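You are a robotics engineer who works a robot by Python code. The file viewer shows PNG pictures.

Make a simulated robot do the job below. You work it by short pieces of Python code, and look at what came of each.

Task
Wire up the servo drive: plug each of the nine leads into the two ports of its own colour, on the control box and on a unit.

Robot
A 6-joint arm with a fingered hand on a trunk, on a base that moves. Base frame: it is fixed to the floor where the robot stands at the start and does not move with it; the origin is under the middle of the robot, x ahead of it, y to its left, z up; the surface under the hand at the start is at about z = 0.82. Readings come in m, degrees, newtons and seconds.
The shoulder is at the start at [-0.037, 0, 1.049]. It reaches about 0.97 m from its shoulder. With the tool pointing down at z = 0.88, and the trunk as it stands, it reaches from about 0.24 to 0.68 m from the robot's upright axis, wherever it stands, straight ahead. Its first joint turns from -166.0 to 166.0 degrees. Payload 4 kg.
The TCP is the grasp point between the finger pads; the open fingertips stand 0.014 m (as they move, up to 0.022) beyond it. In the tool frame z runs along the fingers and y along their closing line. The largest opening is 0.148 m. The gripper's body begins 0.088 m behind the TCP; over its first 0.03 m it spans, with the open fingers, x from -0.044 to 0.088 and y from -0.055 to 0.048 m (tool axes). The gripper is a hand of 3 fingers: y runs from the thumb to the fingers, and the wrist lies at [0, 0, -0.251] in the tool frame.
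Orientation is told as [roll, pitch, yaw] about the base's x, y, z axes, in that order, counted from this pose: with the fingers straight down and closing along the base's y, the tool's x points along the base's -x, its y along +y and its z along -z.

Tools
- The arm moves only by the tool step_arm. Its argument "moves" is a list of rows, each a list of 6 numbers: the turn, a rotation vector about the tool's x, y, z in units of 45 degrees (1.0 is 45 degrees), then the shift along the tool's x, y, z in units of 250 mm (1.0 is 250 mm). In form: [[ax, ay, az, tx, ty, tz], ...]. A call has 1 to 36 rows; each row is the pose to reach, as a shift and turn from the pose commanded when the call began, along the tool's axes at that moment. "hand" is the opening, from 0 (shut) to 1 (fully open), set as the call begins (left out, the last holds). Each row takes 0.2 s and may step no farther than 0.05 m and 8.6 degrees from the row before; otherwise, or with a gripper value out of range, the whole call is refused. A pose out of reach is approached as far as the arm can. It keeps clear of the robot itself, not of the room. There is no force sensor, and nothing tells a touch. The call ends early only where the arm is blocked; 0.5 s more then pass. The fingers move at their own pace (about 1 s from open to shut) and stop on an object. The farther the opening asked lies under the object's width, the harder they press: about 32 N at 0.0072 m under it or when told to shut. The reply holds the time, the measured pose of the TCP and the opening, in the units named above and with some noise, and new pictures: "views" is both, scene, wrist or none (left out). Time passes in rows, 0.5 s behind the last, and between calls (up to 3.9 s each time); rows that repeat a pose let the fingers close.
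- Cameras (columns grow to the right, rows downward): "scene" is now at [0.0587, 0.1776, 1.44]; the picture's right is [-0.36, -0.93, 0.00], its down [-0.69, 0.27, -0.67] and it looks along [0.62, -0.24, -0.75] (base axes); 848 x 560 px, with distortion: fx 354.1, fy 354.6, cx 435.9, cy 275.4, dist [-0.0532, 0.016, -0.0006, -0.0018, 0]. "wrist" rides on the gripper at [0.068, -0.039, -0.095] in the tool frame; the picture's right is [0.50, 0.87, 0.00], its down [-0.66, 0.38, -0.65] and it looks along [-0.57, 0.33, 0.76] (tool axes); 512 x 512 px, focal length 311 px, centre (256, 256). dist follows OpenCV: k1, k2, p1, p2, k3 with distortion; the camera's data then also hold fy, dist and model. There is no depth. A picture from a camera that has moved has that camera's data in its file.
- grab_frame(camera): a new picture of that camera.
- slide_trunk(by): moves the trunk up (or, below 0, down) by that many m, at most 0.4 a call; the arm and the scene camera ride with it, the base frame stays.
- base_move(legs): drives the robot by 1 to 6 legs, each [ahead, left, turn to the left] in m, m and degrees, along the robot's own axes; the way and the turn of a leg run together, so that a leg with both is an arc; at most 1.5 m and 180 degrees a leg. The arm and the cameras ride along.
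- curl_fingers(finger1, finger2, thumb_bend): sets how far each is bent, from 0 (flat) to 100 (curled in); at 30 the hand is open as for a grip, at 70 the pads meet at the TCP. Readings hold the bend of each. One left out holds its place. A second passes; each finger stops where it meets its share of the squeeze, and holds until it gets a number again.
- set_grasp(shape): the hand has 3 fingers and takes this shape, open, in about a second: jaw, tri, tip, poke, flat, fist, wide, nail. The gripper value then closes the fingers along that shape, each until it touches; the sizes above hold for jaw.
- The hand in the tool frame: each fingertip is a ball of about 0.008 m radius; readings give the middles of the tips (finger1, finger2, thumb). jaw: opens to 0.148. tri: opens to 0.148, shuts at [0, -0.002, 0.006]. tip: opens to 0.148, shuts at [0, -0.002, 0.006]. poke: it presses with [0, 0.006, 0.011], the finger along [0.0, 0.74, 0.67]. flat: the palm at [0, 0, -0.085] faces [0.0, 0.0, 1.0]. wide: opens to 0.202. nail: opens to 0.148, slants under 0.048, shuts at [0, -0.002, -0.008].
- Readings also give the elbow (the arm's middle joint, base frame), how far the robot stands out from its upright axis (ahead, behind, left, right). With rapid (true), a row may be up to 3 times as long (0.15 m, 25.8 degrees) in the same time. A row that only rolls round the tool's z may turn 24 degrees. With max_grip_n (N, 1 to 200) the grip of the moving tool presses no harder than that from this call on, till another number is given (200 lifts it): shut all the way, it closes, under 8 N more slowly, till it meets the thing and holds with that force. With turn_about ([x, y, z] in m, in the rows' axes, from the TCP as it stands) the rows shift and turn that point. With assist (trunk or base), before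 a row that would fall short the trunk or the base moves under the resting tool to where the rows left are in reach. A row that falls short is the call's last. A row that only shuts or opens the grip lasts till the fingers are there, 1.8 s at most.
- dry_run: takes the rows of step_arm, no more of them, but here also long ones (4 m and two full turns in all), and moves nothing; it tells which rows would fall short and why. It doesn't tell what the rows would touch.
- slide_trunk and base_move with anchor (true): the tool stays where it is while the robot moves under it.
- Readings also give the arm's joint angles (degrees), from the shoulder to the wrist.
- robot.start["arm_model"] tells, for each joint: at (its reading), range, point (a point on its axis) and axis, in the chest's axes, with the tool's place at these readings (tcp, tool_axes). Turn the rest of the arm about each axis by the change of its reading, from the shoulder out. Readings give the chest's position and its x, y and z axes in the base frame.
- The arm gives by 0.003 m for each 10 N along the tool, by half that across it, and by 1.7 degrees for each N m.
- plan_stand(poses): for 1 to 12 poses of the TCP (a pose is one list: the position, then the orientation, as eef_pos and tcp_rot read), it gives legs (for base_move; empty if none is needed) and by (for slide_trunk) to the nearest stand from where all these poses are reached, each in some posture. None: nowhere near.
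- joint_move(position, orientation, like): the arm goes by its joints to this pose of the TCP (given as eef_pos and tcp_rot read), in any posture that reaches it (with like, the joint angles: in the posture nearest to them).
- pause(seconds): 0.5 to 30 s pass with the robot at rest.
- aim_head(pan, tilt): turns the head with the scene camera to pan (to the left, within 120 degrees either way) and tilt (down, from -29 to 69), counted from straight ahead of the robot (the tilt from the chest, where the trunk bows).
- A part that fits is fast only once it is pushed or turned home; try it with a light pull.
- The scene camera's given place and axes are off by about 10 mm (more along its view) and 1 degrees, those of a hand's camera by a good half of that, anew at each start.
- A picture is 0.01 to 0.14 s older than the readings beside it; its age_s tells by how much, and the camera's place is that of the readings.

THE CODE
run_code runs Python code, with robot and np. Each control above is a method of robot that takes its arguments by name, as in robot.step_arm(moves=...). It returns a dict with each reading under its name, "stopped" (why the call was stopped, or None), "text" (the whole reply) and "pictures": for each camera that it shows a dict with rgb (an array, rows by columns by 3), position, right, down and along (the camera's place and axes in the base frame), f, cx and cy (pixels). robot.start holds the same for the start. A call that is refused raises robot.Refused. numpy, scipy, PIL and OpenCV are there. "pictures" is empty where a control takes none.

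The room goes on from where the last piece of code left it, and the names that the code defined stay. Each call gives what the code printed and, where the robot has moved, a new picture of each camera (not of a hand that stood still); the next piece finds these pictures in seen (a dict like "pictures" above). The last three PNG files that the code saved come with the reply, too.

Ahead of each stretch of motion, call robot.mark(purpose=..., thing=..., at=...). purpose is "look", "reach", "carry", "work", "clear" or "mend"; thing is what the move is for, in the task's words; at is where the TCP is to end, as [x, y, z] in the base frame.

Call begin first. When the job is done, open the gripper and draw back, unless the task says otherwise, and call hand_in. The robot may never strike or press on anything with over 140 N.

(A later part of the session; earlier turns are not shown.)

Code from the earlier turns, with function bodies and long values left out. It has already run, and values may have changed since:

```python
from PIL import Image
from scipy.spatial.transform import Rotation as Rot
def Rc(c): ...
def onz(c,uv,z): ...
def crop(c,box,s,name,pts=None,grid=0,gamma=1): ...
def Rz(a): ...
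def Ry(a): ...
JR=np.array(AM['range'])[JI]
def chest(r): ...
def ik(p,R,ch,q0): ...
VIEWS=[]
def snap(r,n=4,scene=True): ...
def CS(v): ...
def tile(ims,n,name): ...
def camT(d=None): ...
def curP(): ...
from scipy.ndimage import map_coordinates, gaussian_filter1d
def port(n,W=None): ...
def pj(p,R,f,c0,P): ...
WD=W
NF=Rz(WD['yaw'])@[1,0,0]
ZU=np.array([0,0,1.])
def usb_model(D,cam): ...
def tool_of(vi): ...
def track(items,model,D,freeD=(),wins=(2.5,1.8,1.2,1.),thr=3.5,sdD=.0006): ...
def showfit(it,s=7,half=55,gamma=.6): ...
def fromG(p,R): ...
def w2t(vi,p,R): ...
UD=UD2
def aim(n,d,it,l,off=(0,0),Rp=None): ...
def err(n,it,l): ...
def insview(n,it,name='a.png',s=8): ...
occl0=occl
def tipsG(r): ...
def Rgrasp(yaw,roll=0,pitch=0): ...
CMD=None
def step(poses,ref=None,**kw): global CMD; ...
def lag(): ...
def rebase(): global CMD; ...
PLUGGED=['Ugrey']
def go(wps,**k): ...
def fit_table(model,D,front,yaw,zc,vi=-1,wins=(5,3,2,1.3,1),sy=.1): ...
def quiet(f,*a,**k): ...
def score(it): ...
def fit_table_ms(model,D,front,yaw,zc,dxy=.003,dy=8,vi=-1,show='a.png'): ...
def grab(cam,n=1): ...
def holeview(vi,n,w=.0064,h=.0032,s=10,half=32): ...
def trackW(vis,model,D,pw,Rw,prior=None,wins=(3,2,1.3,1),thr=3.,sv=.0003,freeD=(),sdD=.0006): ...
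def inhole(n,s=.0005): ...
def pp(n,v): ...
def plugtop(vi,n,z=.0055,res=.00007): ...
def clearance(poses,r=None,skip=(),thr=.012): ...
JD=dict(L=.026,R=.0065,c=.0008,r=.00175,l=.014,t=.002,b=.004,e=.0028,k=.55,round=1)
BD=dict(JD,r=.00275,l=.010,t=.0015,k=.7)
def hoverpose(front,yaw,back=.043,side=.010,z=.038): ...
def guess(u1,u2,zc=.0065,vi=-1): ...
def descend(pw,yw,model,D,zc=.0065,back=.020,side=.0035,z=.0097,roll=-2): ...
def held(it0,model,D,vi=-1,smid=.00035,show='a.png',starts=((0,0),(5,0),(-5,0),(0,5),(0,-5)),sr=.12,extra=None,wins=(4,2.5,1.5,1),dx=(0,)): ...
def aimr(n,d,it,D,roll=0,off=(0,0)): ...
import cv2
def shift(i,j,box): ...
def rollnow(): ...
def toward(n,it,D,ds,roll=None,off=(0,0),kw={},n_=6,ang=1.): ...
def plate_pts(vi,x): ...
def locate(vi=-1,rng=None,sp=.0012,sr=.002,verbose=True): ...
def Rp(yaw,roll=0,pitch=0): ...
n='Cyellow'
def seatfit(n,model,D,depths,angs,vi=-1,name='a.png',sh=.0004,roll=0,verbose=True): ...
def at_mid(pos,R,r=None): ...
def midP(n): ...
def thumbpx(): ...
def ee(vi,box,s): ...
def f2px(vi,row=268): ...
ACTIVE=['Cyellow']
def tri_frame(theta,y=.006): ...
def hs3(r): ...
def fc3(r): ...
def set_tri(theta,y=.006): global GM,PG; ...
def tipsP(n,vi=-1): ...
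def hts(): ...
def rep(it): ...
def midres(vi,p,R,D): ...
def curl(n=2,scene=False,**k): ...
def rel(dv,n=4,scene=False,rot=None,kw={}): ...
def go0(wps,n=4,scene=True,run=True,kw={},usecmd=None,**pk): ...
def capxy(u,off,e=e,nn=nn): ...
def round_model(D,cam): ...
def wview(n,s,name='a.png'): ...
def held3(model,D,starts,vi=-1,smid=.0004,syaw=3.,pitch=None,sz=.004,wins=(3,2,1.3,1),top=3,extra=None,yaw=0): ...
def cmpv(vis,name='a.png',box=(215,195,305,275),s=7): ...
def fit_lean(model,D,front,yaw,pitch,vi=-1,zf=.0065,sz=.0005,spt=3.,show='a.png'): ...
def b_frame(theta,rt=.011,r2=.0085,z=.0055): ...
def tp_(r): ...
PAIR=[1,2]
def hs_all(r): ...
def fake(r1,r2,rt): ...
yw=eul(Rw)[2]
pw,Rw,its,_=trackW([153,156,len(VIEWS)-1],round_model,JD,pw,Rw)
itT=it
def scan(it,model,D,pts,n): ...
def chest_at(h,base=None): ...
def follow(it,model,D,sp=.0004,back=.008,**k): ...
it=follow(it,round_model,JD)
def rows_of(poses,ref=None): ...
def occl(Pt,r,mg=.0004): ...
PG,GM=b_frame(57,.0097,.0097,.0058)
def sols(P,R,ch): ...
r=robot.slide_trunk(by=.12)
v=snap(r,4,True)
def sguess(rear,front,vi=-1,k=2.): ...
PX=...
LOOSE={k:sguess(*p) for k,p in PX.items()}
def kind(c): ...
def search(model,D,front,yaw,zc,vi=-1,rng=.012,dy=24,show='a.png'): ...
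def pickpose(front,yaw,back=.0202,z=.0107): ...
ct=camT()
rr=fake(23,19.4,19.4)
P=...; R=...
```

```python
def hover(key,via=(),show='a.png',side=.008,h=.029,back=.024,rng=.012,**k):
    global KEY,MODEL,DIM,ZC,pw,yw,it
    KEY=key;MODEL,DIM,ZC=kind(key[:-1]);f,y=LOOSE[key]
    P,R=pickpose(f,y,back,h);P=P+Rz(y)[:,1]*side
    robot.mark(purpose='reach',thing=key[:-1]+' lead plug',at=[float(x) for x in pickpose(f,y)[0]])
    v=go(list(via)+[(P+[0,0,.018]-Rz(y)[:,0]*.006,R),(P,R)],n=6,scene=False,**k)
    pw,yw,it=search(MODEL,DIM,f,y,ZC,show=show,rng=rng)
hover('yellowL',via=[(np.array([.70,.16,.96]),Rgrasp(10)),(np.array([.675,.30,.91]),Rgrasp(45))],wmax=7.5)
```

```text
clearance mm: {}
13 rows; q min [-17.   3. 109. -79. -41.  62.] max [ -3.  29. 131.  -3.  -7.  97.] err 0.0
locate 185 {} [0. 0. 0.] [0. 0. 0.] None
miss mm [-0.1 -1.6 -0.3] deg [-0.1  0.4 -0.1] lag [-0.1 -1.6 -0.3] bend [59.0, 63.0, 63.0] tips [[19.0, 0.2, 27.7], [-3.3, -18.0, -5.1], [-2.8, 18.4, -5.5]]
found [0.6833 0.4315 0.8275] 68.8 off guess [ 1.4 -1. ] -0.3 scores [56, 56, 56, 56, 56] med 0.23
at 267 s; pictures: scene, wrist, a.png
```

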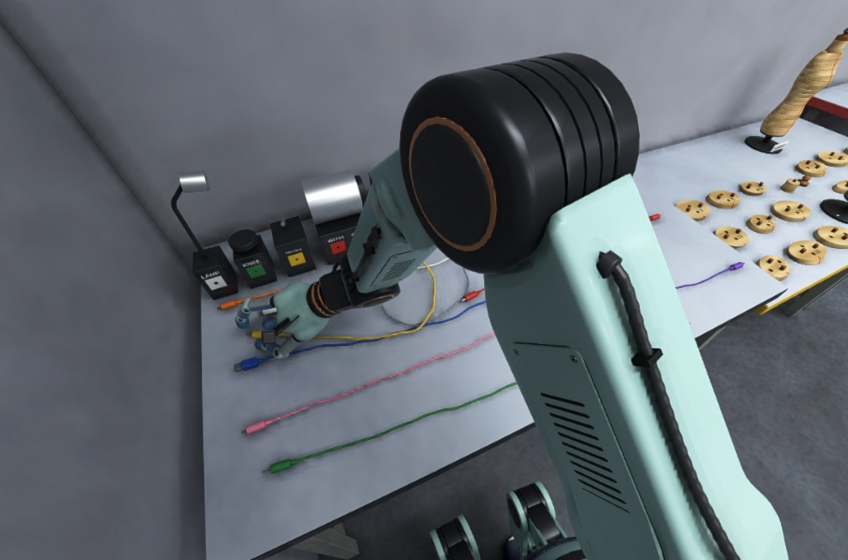

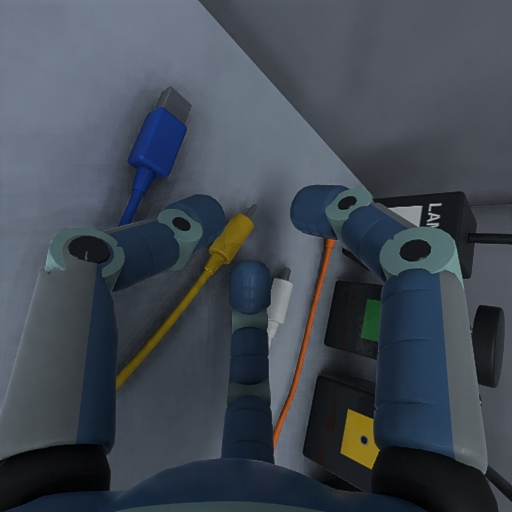

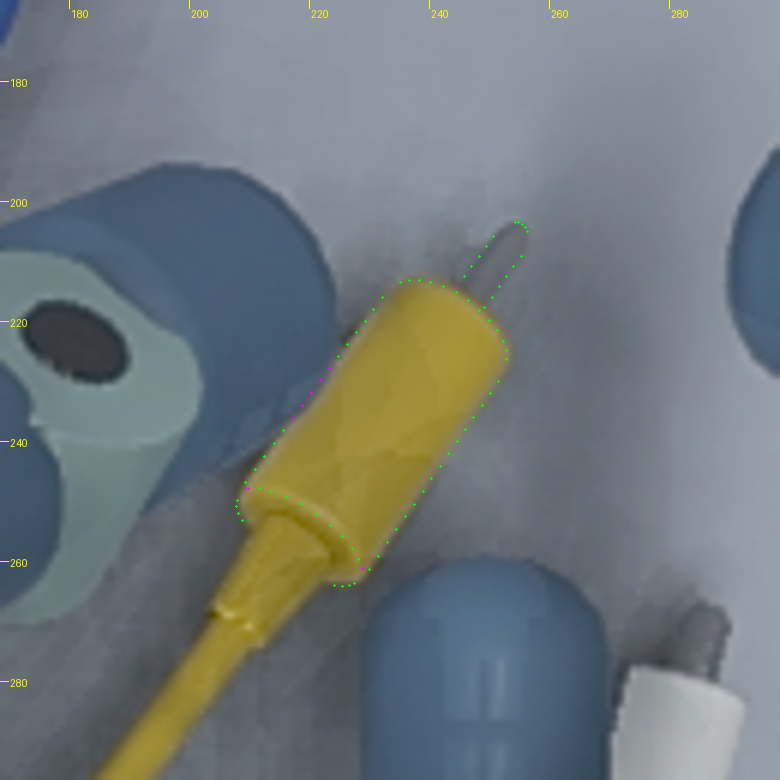

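```python
def descend(z=.0107,back=.0202,show='a.png'):
    global pw,yw,it
    rebase();g=pickpose(pw,yw,back,z)
    v=go([(g[0]+[0,0,.011],g[1]),g],vmax=.008,n=6,scene=False,usecmd=False)
    pw,yw,it=fit_table_ms(MODEL,DIM,pw[:2],yw,ZC,dxy=.0015,dy=4,show=show);rep(it);print('heights',hts())
descend()
```

```text
clearance mm: {'table': (-2.8, 'thtip', 5)}
6 rows; q min [-17.  29. 107. -79. -41.  94.] max [-16.  32. 109. -77. -41.  96.] err 0.0
locate 186 {} [0. 0. 0.] [0. 0. 0.] None
miss mm [-0.9  1.4  3.1] deg [ 0.4 -0.2  0.2] lag [-0.9  1.4  3.1] bend [59.0, 63.0, 63.0] tips [[19.0, 0.2, 27.7], [-3.3, -18.0, -5.1], [-2.8, 18.4, -5.5]]
on table [0.6835 0.4322 0.8275] 68.7 scores [64, 64, 64, 64, 64, 64, 64] sd [0.13 0.11] 0.3
186 G [19.9 -1.3 -7.5] [ 0.1  0.5 -0.3] n 78 sc 64 med 0.19 f1,f2,th in plug [[-1.3, 1.5, 35.1], [-23.2, -16.8, 2.2], [-22.9, 19.6, 1.7]]
heights [41.7  8.7  8.3]
at 268 s; pictures: scene, wrist, a.png
```

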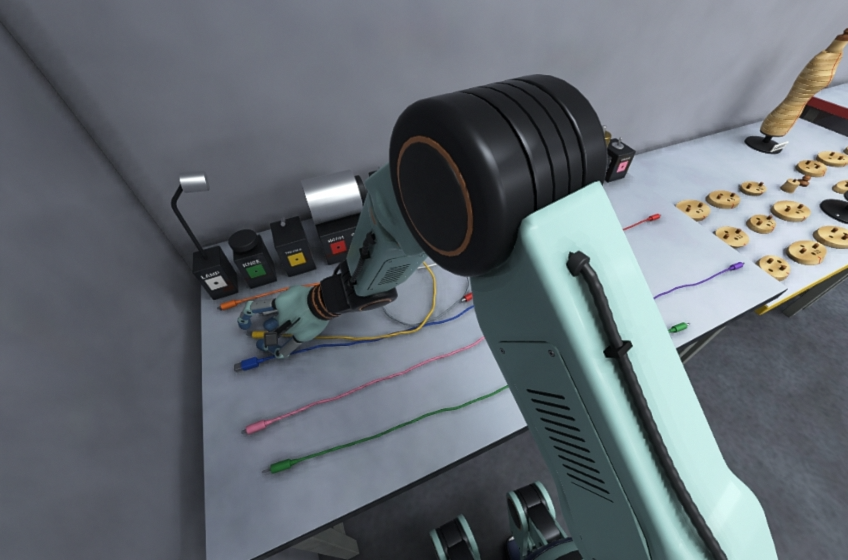

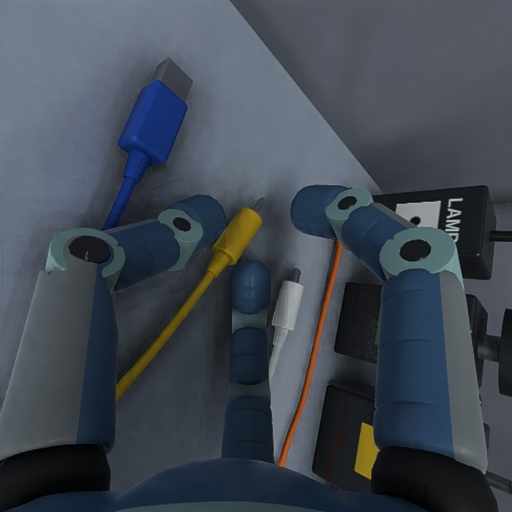

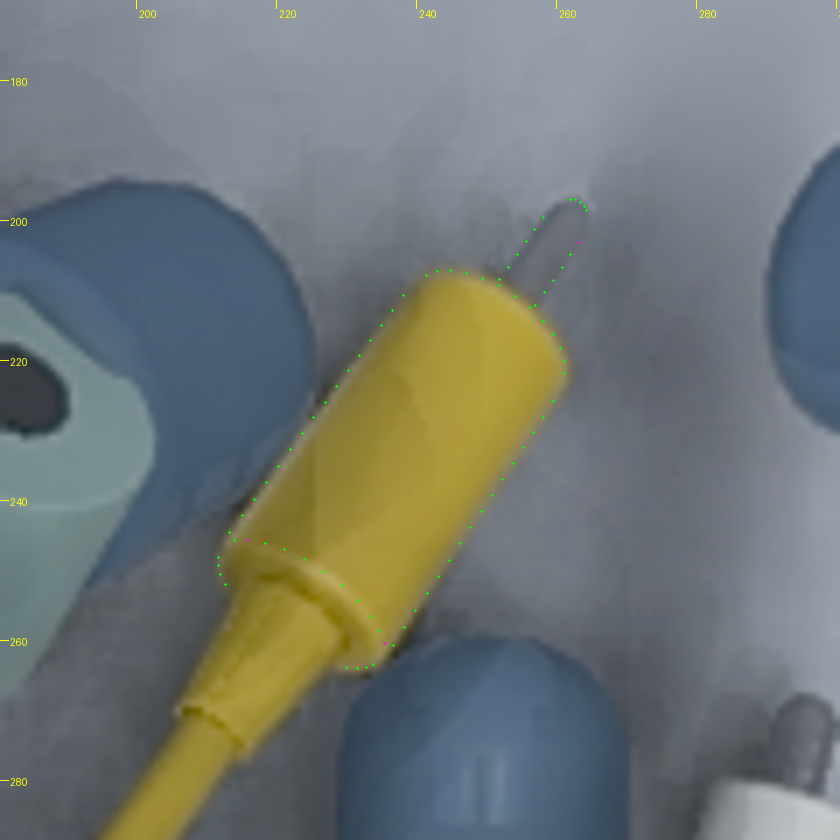

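```python
def pinch(num=67.2,f1=61.5,show='a.png'):
    global pw,yw,it
    v=curl(finger1=f1,finger2=num,thumb_bend=num,n=6)
    pw,yw,it=fit_table_ms(MODEL,DIM,pw[:2],yw,ZC,dxy=.0015,dy=4,show=show);rep(it);print('heights',hts())
pinch()
```

```text
locate 187 {} [0. 0. 0.] [0. 0. 0.] None
bend [61.0, 69.0, 69.0] tips [[16.2, 1.0, 24.7], [-0.0, -9.3, -0.2], [0.7, 12.8, -3.0]] lag [-0.7  1.5  2.8]
on table [0.6846 0.4344 0.8275] 68.1 scores [37, 37, 18, 37, 18, 37, 37] sd [0.16 0.13] 0.5
187 G [22.2 -1.4 -7.1] [ 0.1  0.5 -0.9] n 45 sc 37 med 0.16 f1,f2,th in plug [[-6.3, 2.4, 31.8], [-22.1, -8.2, 6.8], [-21.8, 13.9, 3.9]]
heights [38.3 13.3 10.5]
at 269 s; pictures: scene, wrist, a.png
```

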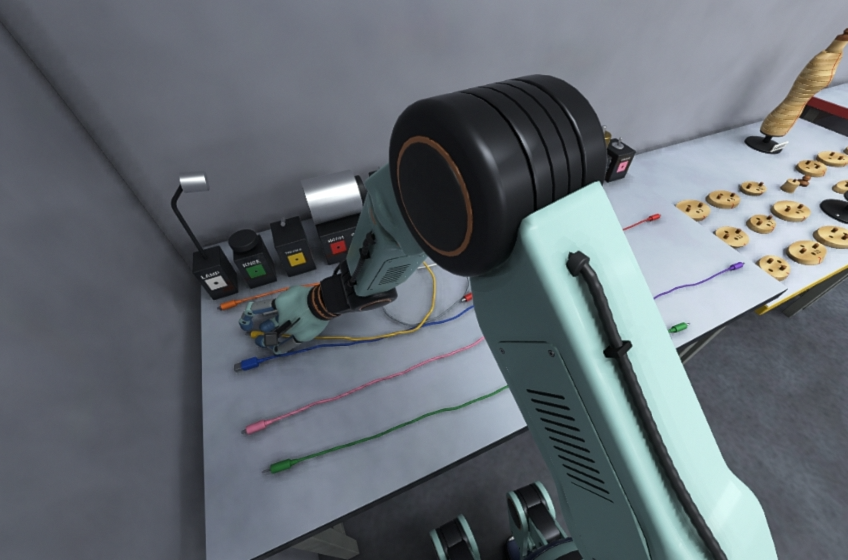

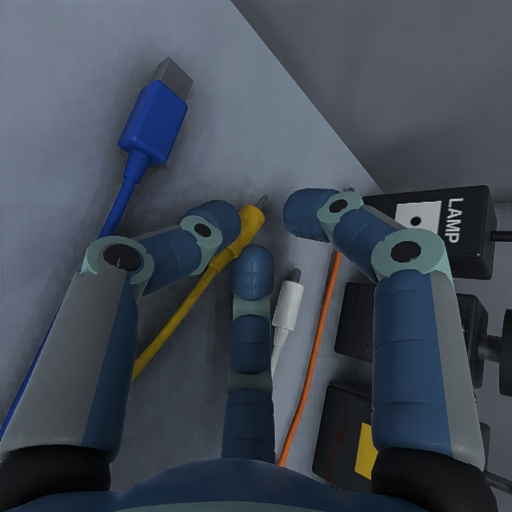

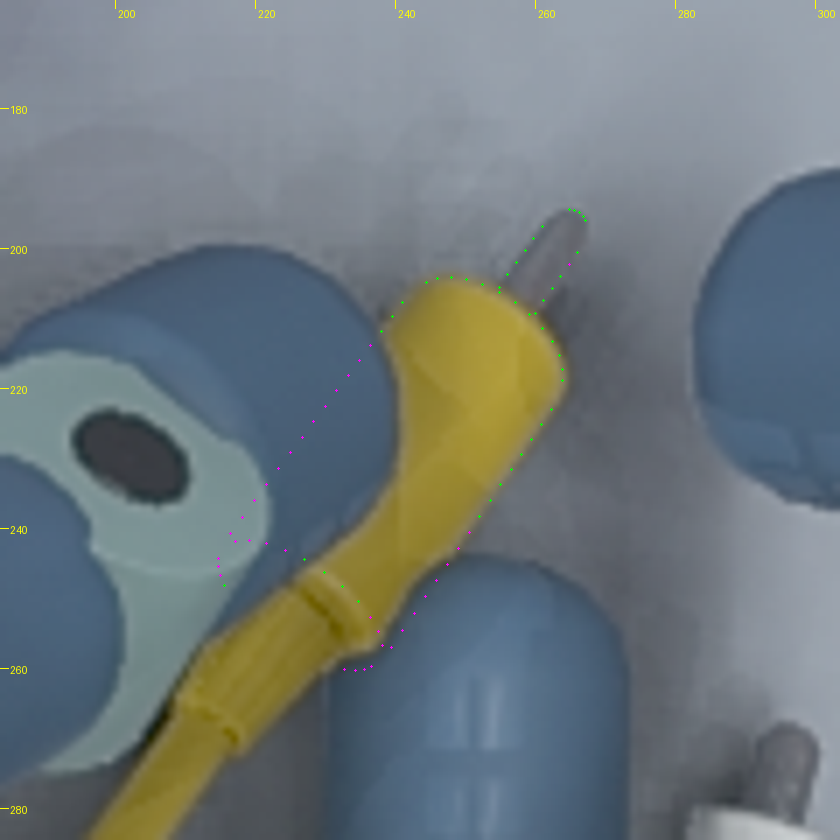

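```python
pinch(65.0)
```

```text
locate 188 {} [0. 0. 0.] [0. 0. 0.] None
bend [61.0, 65.0, 64.0] tips [[16.2, 1.0, 24.7], [-1.4, -15.9, -3.5], [-1.9, 19.1, -7.3]] lag [-1.2 -0.2  4.1]
on table [0.6854 0.4312 0.8274] 65.4 scores [64, 35, 21, 26, 64, 64, 35] sd [0.14 0.12] 0.3
188 G [21.3 -3.1 -8.6] [ 0.   0.7 -3.7] n 78 sc 64 med 0.22 f1,f2,th in plug [[-5.7, 3.8, 33.2], [-21.9, -14.2, 4.8], [-24.6, 20.7, 1.0]]
heights [39.7 11.3  7.6]
at 270 s; pictures: scene, wrist, a.png
```

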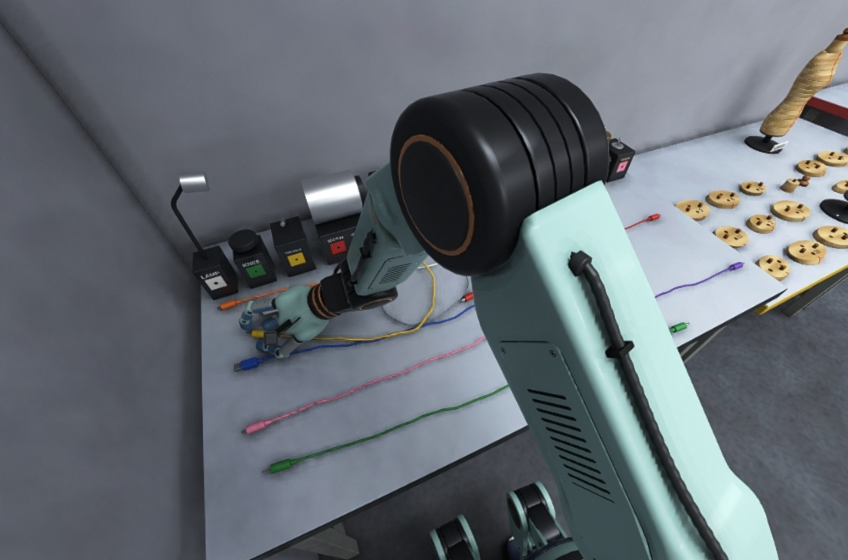

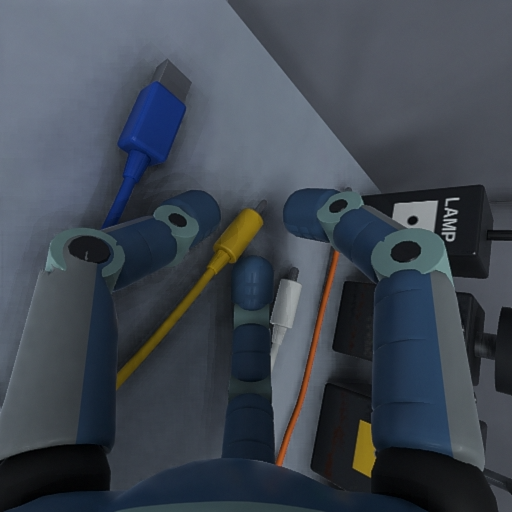

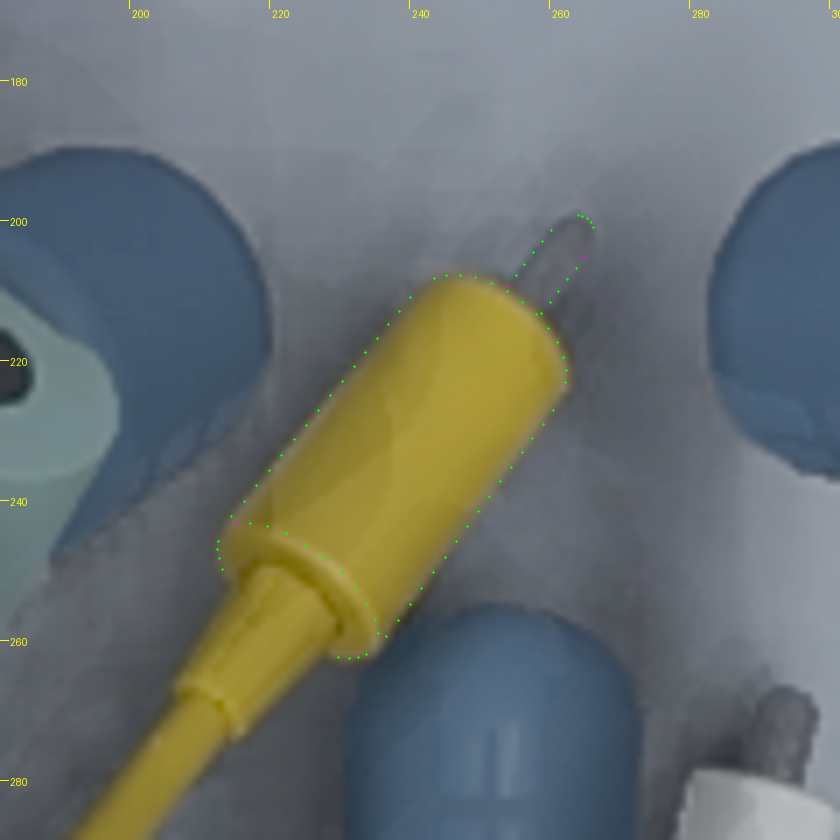

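```python
g=pickpose(pw,yw,.0202,.0150)
r=step([(g[0]+[0,0,.001],g[1]),g],ref=CMD);v=snap(r,6,False);locate();print(lag(),r['bend'],tipsG(r).tolist(),hts())
pw,yw,it=fit_table_ms(MODEL,DIM,pw[:2],yw,ZC,dxy=.0015,dy=4);rep(it)
```

```text
locate 189 {} [0. 0. 0.] [0. 0. 0.] None
[0.  0.6 3.1] [61.0, 65.0, 64.0] [[16.2, 1.0, 24.7], [-2.1, -14.6, -2.6], [-1.3, 22.7, -8.5]] [42.9 15.5  9.6]
on table [0.6864 0.4317 0.8275] 65.8 scores [61, 61, 61, 61, 61, 61, 61] sd [0.13 0.12] 0.3
189 G [ 20.4  -1.  -11.8] [0.  0.6 0.2] n 76 sc 61 med 0.17 f1,f2,th in plug [[-4.6, 2.1, 36.4], [-22.6, -13.5, 8.9], [-21.6, 23.8, 3.0]]
at 271 s; pictures: scene, wrist, a.png
```

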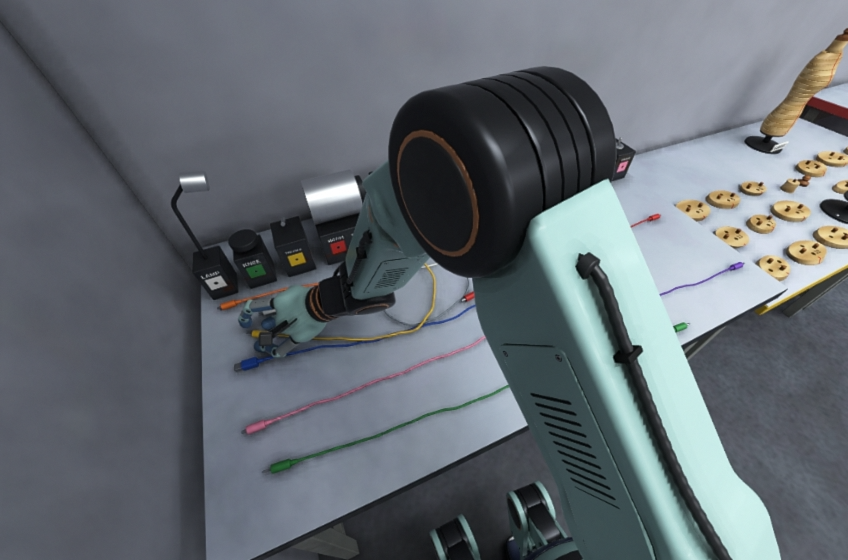

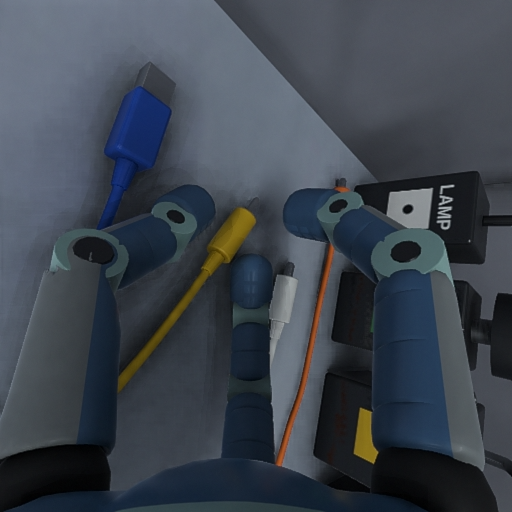

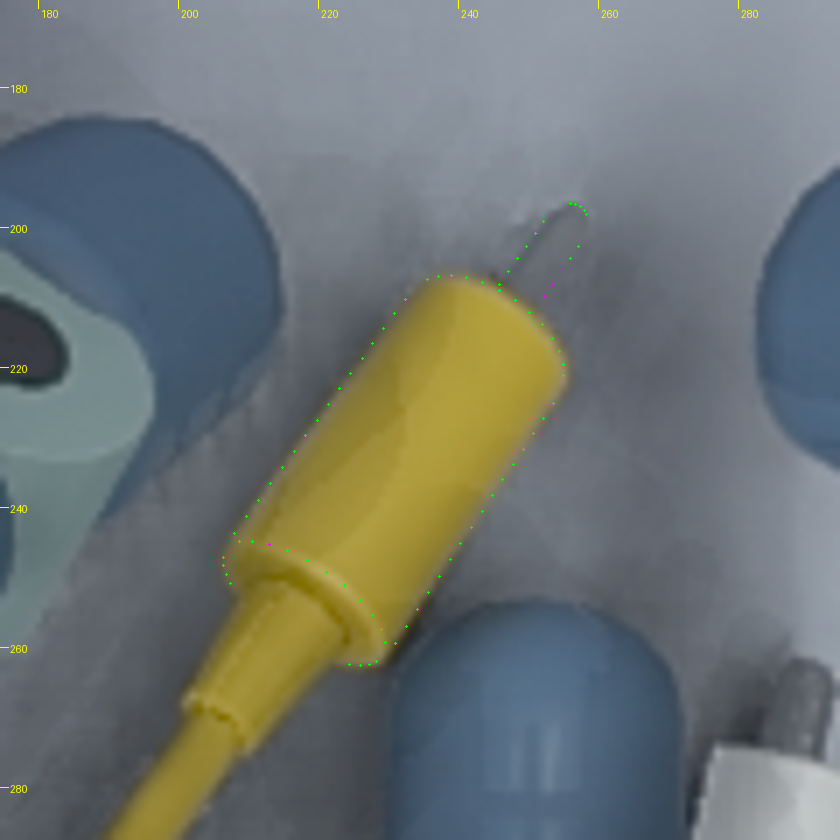

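```python
for k in(169,170,171,174,175,176,178,179,180,181,182,185,186,187,188,189): print(k,tp_(VIEWS[k]['r']),VIEWS[k]['r']['finger_gap'],np.round(VIEWS[k]['r']['eef_pos'],4))
print(r['text'])
tile([crop(VIEWS[k]['w'],(30,160,300,400),3,None,gamma=.7) for k in(186,187,188,189)],2,'a.png')
```

```text
169 ([54.0, 65.0, 64.0], [[31.9, 19.0, 5.9], [-15.5, 7.4, 5.9], [0.2, -17.6, 5.7]]) 0.033 [0.7764 0.099  0.8755]
170 ([54.0, 65.0, 64.0], [[31.9, 19.0, 5.9], [-15.5, 7.4, 5.9], [0.2, -17.6, 5.7]]) 0.0333 [0.7748 0.0977 0.8576]
171 ([54.0, 69.0, 70.0], [[31.9, 19.0, 5.9], [-7.6, 4.2, 6.0], [-1.2, -8.2, 5.7]]) 0.027 [0.7748 0.0976 0.8579]
174 ([63.0, 69.0, 70.0], [[18.1, 11.3, 6.6], [-8.3, 4.3, 6.3], [-1.2, -8.2, 5.7]]) 0.0113 [0.7741 0.1009 0.8628]
175 ([64.0, 69.0, 68.0], [[15.3, 7.4, 8.5], [-8.4, 3.8, 6.1], [0.2, -10.0, 4.5]]) 0.0086 [0.7722 0.1012 0.8674]
176 ([64.0, 69.0, 68.0], [[13.8, 6.5, 9.5], [-8.4, 3.8, 6.1], [0.2, -11.4, 5.5]]) 0.0078 [0.7786 0.1001 0.8677]
178 ([63.0, 68.0, 70.0], [[16.8, 11.8, 6.8], [-8.9, 6.4, 8.2], [0.2, -7.6, 7.4]]) 0.011 [0.7801 0.1007 0.8673]
179 ([66.0, 69.0, 70.0], [[11.7, 7.6, 7.2], [-9.8, 4.4, 5.9], [0.3, -9.9, 7.6]]) 0.0064 [0.7839 0.1014 0.8693]
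180 ([65.0, 68.0, 70.0], [[12.7, 7.4, 8.3], [-10.8, 4.5, 5.8], [0.1, -9.1, 8.1]]) 0.0064 [0.7829 0.1028 0.8694]
181 ([66.0, 69.0, 70.0], [[15.1, 4.6, 6.3], [-8.2, 4.0, 8.8], [0.6, -9.6, 7.5]]) 0.006 [0.7829 0.1018 0.8685]
182 ([59.0, 63.0, 63.0], [[25.0, 14.2, 6.6], [-18.5, 10.1, 5.8], [-0.3, -21.4, 6.4]]) 0.0282 [0.7842 0.102  0.8696]
185 ([59.0, 63.0, 63.0], [[25.0, 14.2, 6.6], [-18.5, 10.1, 5.8], [-0.3, -21.4, 6.4]]) 0.0281 [0.6639 0.4085 0.8575]
186 ([59.0, 63.0, 63.0], [[25.0, 14.2, 6.6], [-18.5, 10.1, 5.8], [-0.3, -21.4, 6.4]]) 0.0275 [0.6741 0.411  0.8404]
187 ([61.0, 69.0, 69.0], [[21.9, 11.5, 5.9], [-9.0, 5.5, 5.9], [0.4, -14.6, 8.0]]) 0.0187 [0.6742 0.4111 0.8402]
188 ([61.0, 65.0, 64.0], [[21.9, 11.5, 5.9], [-15.4, 9.5, 6.5], [-0.8, -22.5, 8.2]]) 0.0266 [0.6744 0.4102 0.8425]
189 ([61.0, 65.0, 64.0], [[21.9, 11.5, 5.9], [-14.4, 8.6, 5.4], [0.4, -26.0, 9.3]]) 0.0292 [0.6762 0.4111 0.8457]
clock: 271.2
eef_pos: [0.6762, 0.4111, 0.8457]
tcp_rot: [38.0, 46.8, -67.3]
finger_gap: 0.0292
shape: fingers
bend: [61.0, 65.0, 64.0]
fingertips: [[0.0219, 0.0115, 0.0059], [-0.0144, 0.0086, 0.0054], [0.0004, -0.026, 0.0093]]
joint angles: [-17.1, 31.1, 0.0, 109.4, -71.4, -39.8, 91.5]
elbow: [0.4007, 0.1472, 1.265]
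joints allow a turn about the tool's z of: [80.0, -260.0]
trunk travel left (down, up): [-0.16, 0.157]
robot x, y, heading: [0.1661, 0.079, -0.2]
stands out: [0.541, 0.315, 0.362, 0.26]
chest position: [0.1009, 0.0807, 1.0153]
chest axes: [[0.9813, -0.0056, -0.1926], [0.0057, 1.0, 0.0], [0.1926, -0.0011, 0.9813]]
head pan, tilt: [-21.4, 48.2]
at 271 s; pictures: a.png
```

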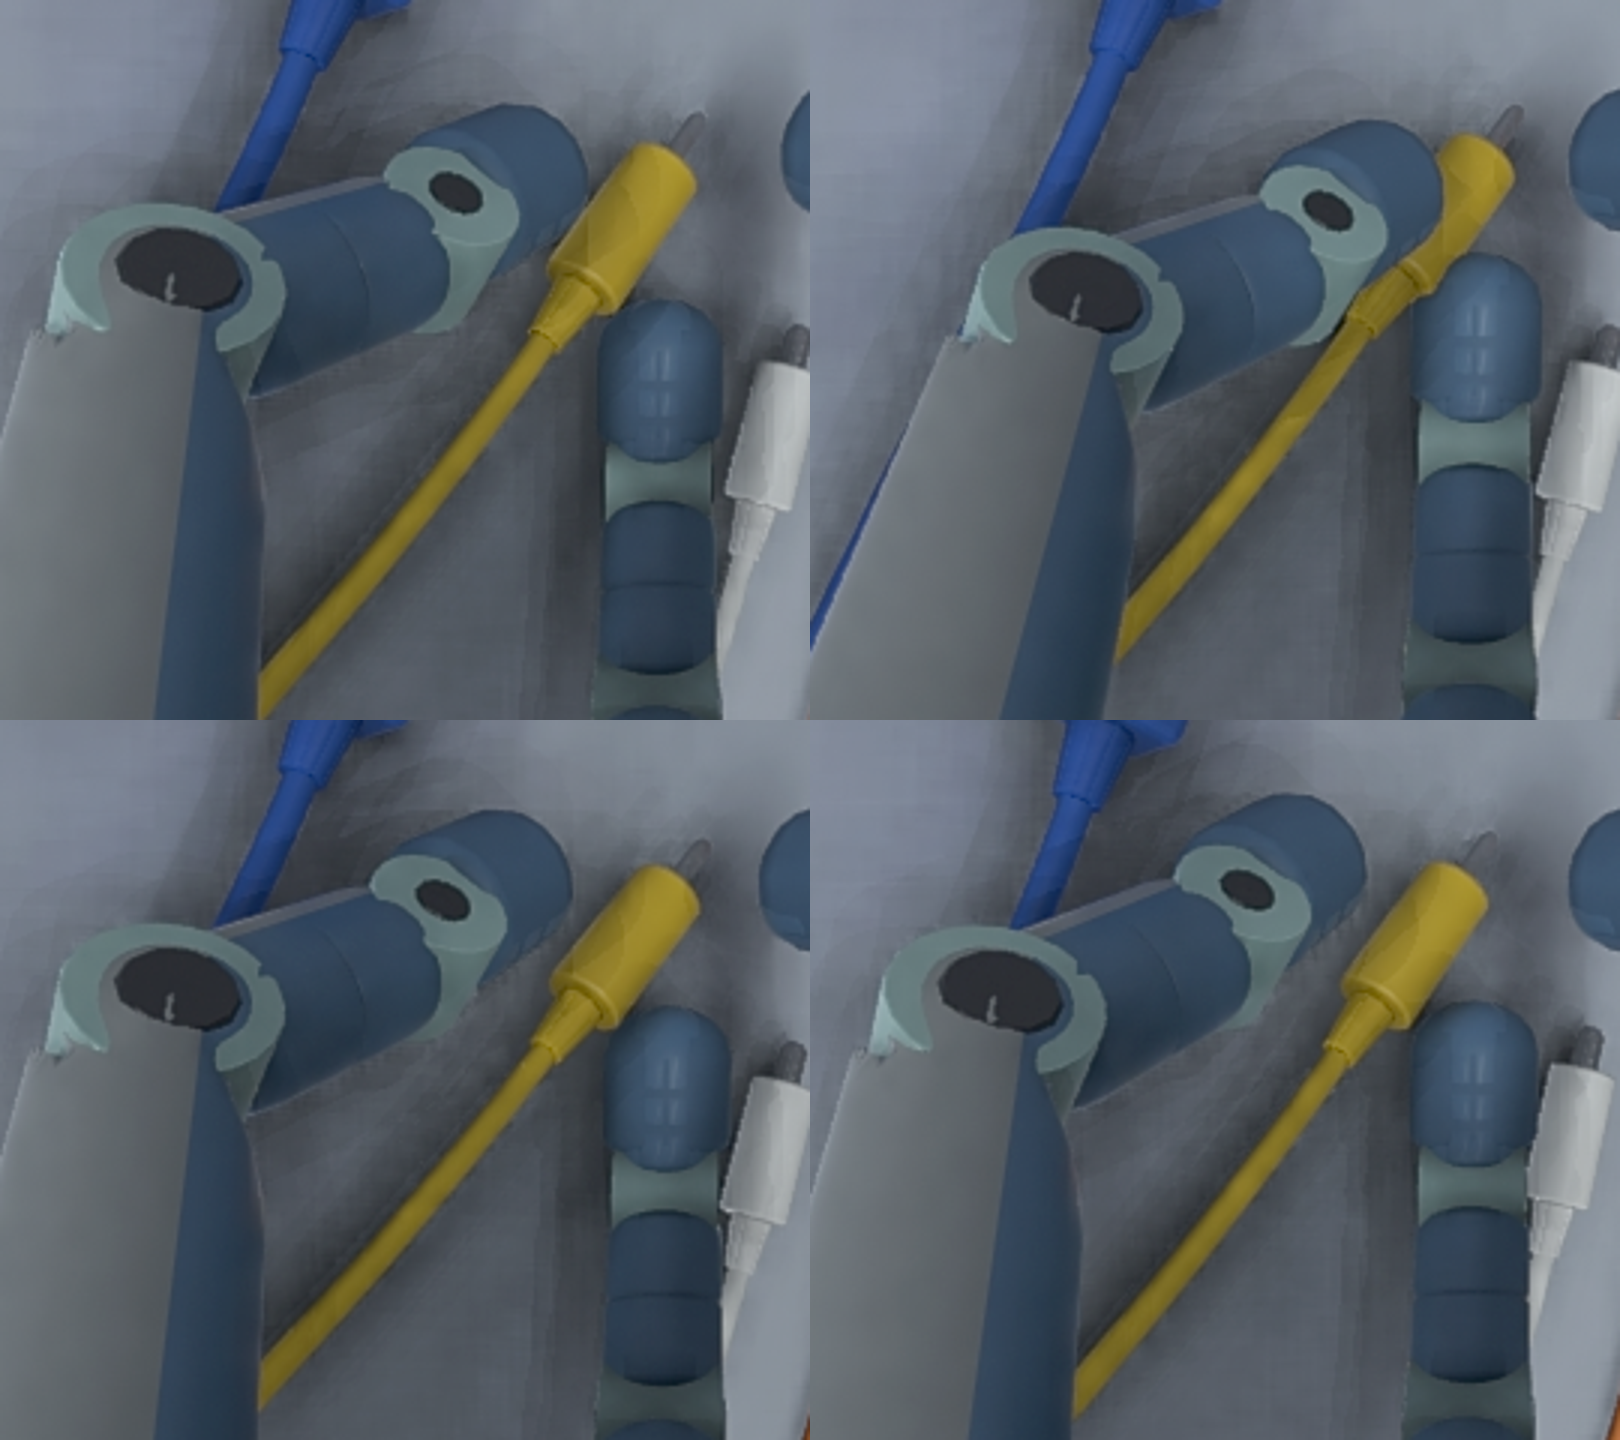

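```python
g=pickpose(pw,yw,.0202,.0225)
r=step([g],ref=CMD);v=snap(r,4,False);locate();print(lag(),r['bend'],tipsG(r).tolist(),hts())
```

```text
locate 190 {} [0. 0. 0.] [0. 0. 0.] None
[-0.8  0.4  1.8] [61.0, 65.0, 65.0] [[16.2, 1.0, 24.7], [-2.1, -14.6, -2.6], [0.3, 22.1, -10.3]] [49.2 21.7 14. ]
at 272 s; pictures: scene, wrist
```

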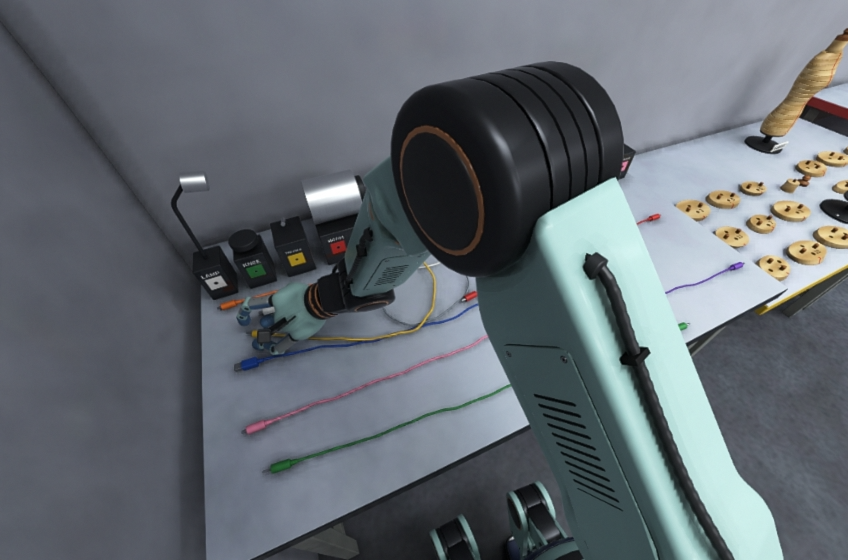

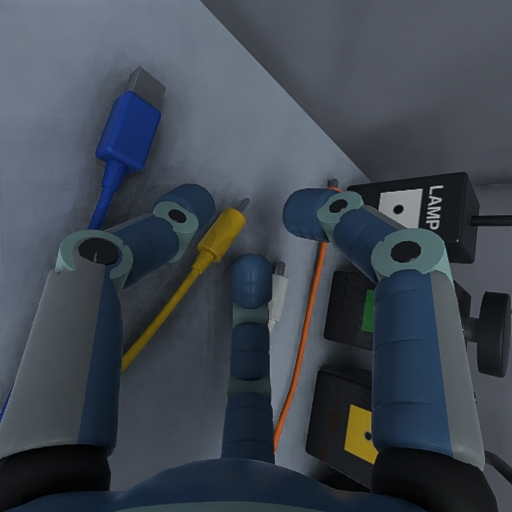

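```python
v=curl(finger1=61.5,finger2=65.2,thumb_bend=65.2,n=4);print(tp_(v['r']),hts())
```

```text
locate 191 {} [0. 0. 0.] [0. 0. 0.] None
bend [61.0, 65.0, 65.0] tips [[16.2, 1.0, 24.7], [-2.1, -14.6, -2.6], [-1.6, 14.9, -3.6]] lag [-0.8  0.4  1.9]
([61.0, 65.0, 65.0], [[21.9, 11.5, 5.9], [-14.4, 8.6, 5.4], [-0.1, -17.3, 6.4]]) [49.3 21.8 20.8]
at 273 s; pictures: scene, wrist
```

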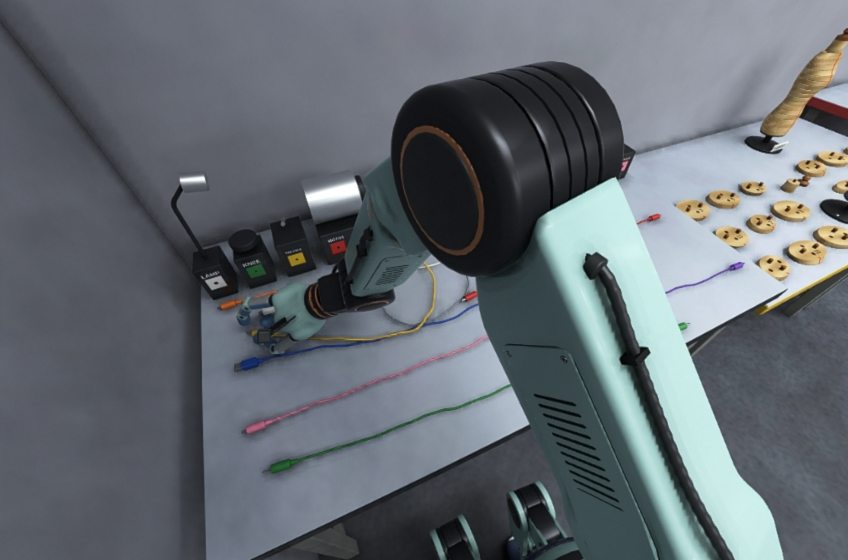

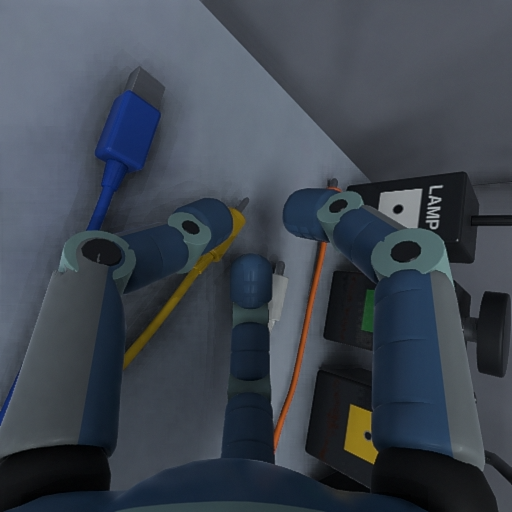

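```python
def descend(z=.011,back=.0202,show='a.png',mid=True):
    global pw,yw,it
    rebase();g=pickpose(pw,yw,back,z)
    v=go(([(g[0]+[0,0,.011],g[1])] if mid else [])+[g],vmax=.008,n=6,scene=False,usecmd=False)
    pw,yw,it=fit_table_ms(MODEL,DIM,pw[:2],yw,ZC,dxy=.0015,dy=4,show=show);rep(it);print('heights',hts())
descend(mid=False)
```

```text
clearance mm: {'table': (-0.6, 'thtip', 3)}
4 rows; q min [-17.  31. 109. -72. -40.  92.] max [-17.  32. 109. -72. -39.  93.] err 0.0
locate 192 {} [0. 0. 0.] [0. 0. 0.] None
miss mm [ 0.5 -0.9 -0.4] deg [-0.1  0.  -0.2] lag [ 0.5 -0.9 -0.4] bend [61.0, 65.0, 65.0] tips [[16.2, 1.0, 24.7], [-2.1, -14.6, -2.6], [-1.6, 14.9, -3.6]]
on table [0.6857 0.4291 0.8275] 65.0 scores [51, 51, 31, 32, 51, 51, 32] sd [0.14 0.12] 0.3
192 G [18.1  0.5 -4.1] [-0.  -0.2 -0.7] n 65 sc 51 med 0.28 f1,f2,th in plug [[-1.8, 0.5, 28.8], [-20.0, -15.3, 1.6], [-19.9, 14.2, 0.6]]
heights [35.4  8.1  7.1]
at 274 s; pictures: scene, wrist, a.png
```

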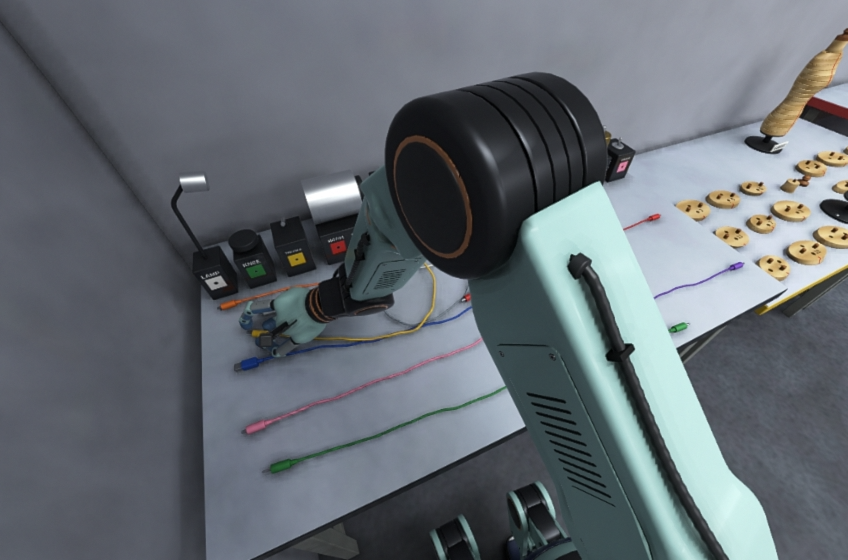

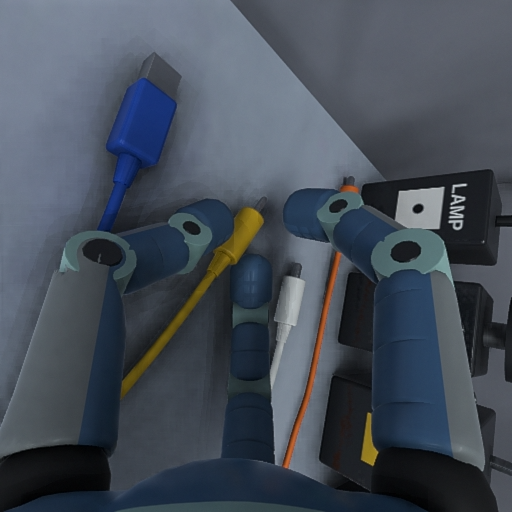

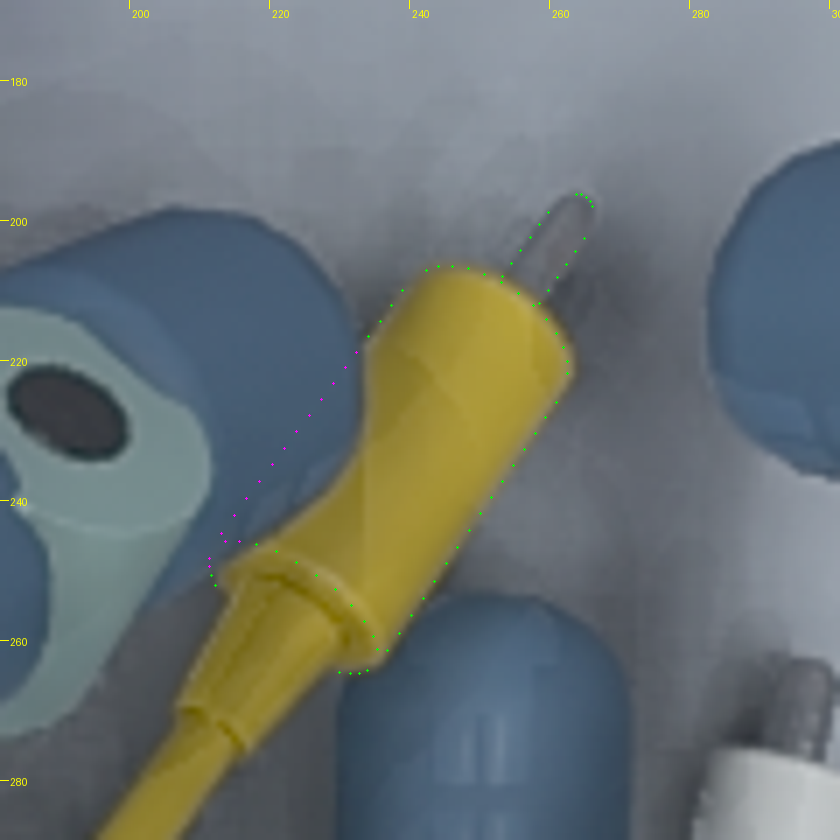

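```python
pinch(67.3)
```

```text
locate 193 {} [0. 0. 0.] [0. 0. 0.] None
bend [61.0, 69.0, 64.0] tips [[16.2, 1.0, 24.7], [-1.7, -10.2, 0.0], [-2.6, 14.0, -2.3]] lag [ 0.5 -0.8 -0.7]
on table [0.6845 0.4299 0.8276] 66.6 scores [37, 37, 37, 37, 37, 37, 37] sd [0.14 0.12] 0.5
193 G [18.3  1.8 -3.7] [-0.  -0.3  1. ] n 50 sc 37 med 0.27 f1,f2,th in plug [[-1.9, -0.8, 28.4], [-20.2, -11.7, 3.8], [-20.7, 12.5, 1.5]]
heights [35.  10.3  8. ]
at 275 s; pictures: scene, wrist, a.png
```

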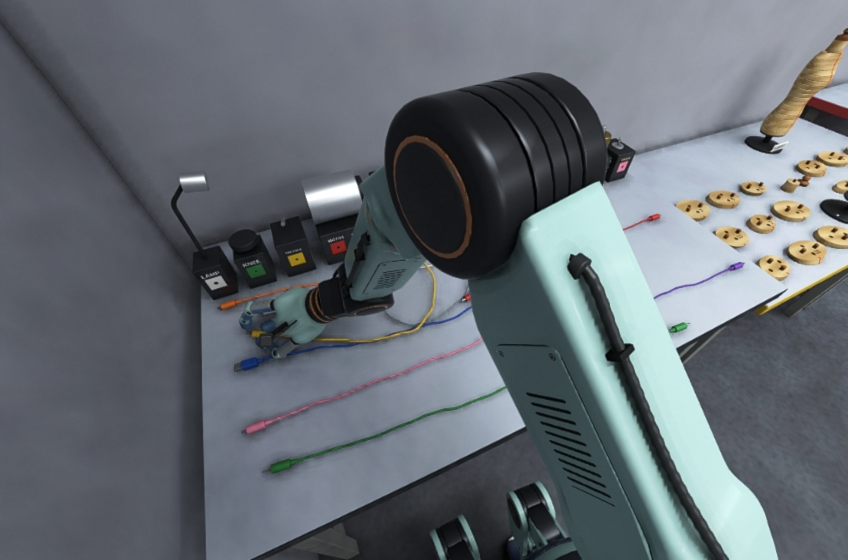

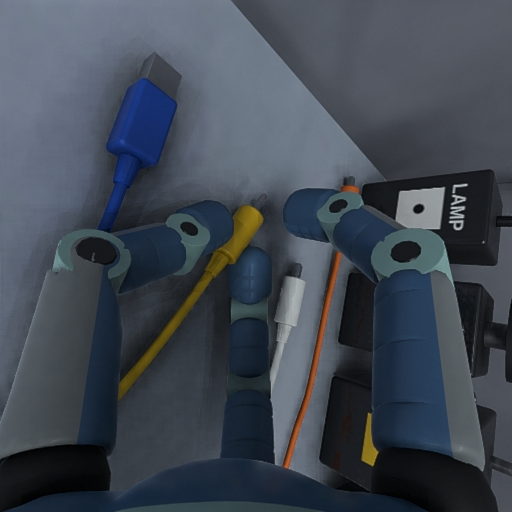

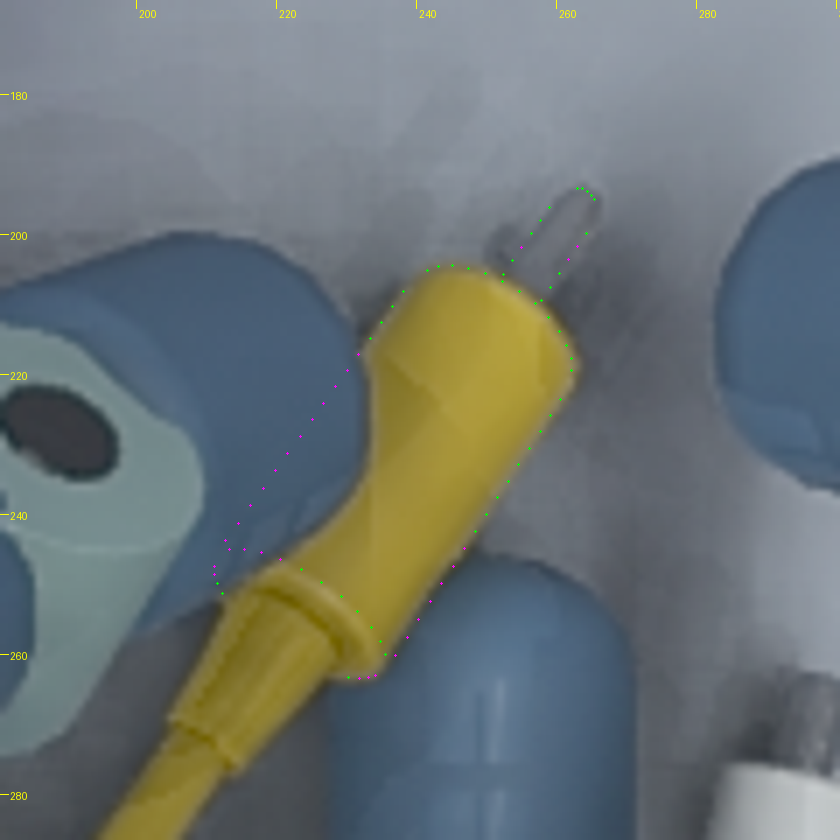

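```python
def carry(port_,via=(),roll=0,d=.007,lift=.022,vmax=.035,wmax=7.,**k):
    global n,it,itT
    n=port_;ACTIVE[:]=[n];itT=it;rebase()
    tgt=aimr(n,d,it,DIM,roll=roll) if DIM.get('round') else aim(n,d,it,DIM['l'])
    robot.mark(purpose='carry',thing=KEY[:-1]+' lead plug',at=[float(x) for x in tgt[0]+NF*d])
    P,R=curP()
    v=go([(P+[0,0,lift],R)]+list(via)+[(tgt[0]-NF*.022+ZU*.002,tgt[1]),tgt],vmax=vmax,wmax=wmax,n=10,scene=False,**k)
    inhand()
def inhand(wins=(4,3,2,1.3,1),sp=.0004,name='a.png'):
    global it
    T0=np.array(VIEWS[it['vi']]['r']['fingertips'])[PAIR].mean(0);pv=(T0-it['p'])@it['R'];B=[];vi=len(VIEWS)-1;p0,R0=it['p'],it['R']
    for pt,yw_ in[(0,0),(6,0),(-6,0),(0,5),(0,-5)]:
        R=R0@Rz(yw_)@Ry(pt);p=T0-R@pv
        def pr(q,S,R=R): return np.r_[(q+S@pv-T0)/sp,Rot.from_matrix(R0.T@S).as_rotvec()/[.02 if DIM.get('round') else .08,.2,.08]]
        i=dict(vi=vi,p=p,R=R,prior=pr);track([i],MODEL,DIM,wins=wins);i['sc']=score(i)-.5*np.sum(pr(i['p'],i['R'])**2);B.append(i)
    it=max(B,key=lambda i:i['sc']);print([round(b['sc']) for b in B]);rep(it);e=err(n,it,DIM['l']);insview(n,it,name,s=7);return e
carry('Uyellow',via=[(np.array([.715,.365,.872]),Rgrasp(35))])
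```

```text
clearance mm: {'table': (7.8, 'thtip', 0)}
13 rows; q min [-31.  23. 107. -73. -39.  23.] max [-17.  31. 118.  53. -28.  94.] err 0.0
locate 194 {'Ured': 42, 'Ugreen': 26, 'Uyellow': 22} [-0.54 -0.41 -0.06] [ 0.03 -0.02 -0.02] 0.08
miss mm [-0.7  1.7  1.1] deg [-0.3 -0.   0.3] lag [-0.7  1.7  1.1] bend [61.0, 70.0, 64.0] tips [[16.2, 1.0, 24.7], [-3.3, -8.6, 1.0], [-2.7, 15.4, -2.0]]
[43, 25, 43, 25, 43]
194 G [18.4  2.4 -2.3] [ 0.1 -4.6  1.6] n 50 sc 43 med 0.12 f1,f2,th in plug [[-0.0, -1.3, 27.1], [-21.6, -10.4, 5.1], [-20.6, 13.6, 1.9]]
tip vs Uyellow (in, left, up) mm [-7.64  2.65  3.58] angles [-0.1 -4.3  1. ]
at 278 s; pictures: scene, wrist, a.png
```

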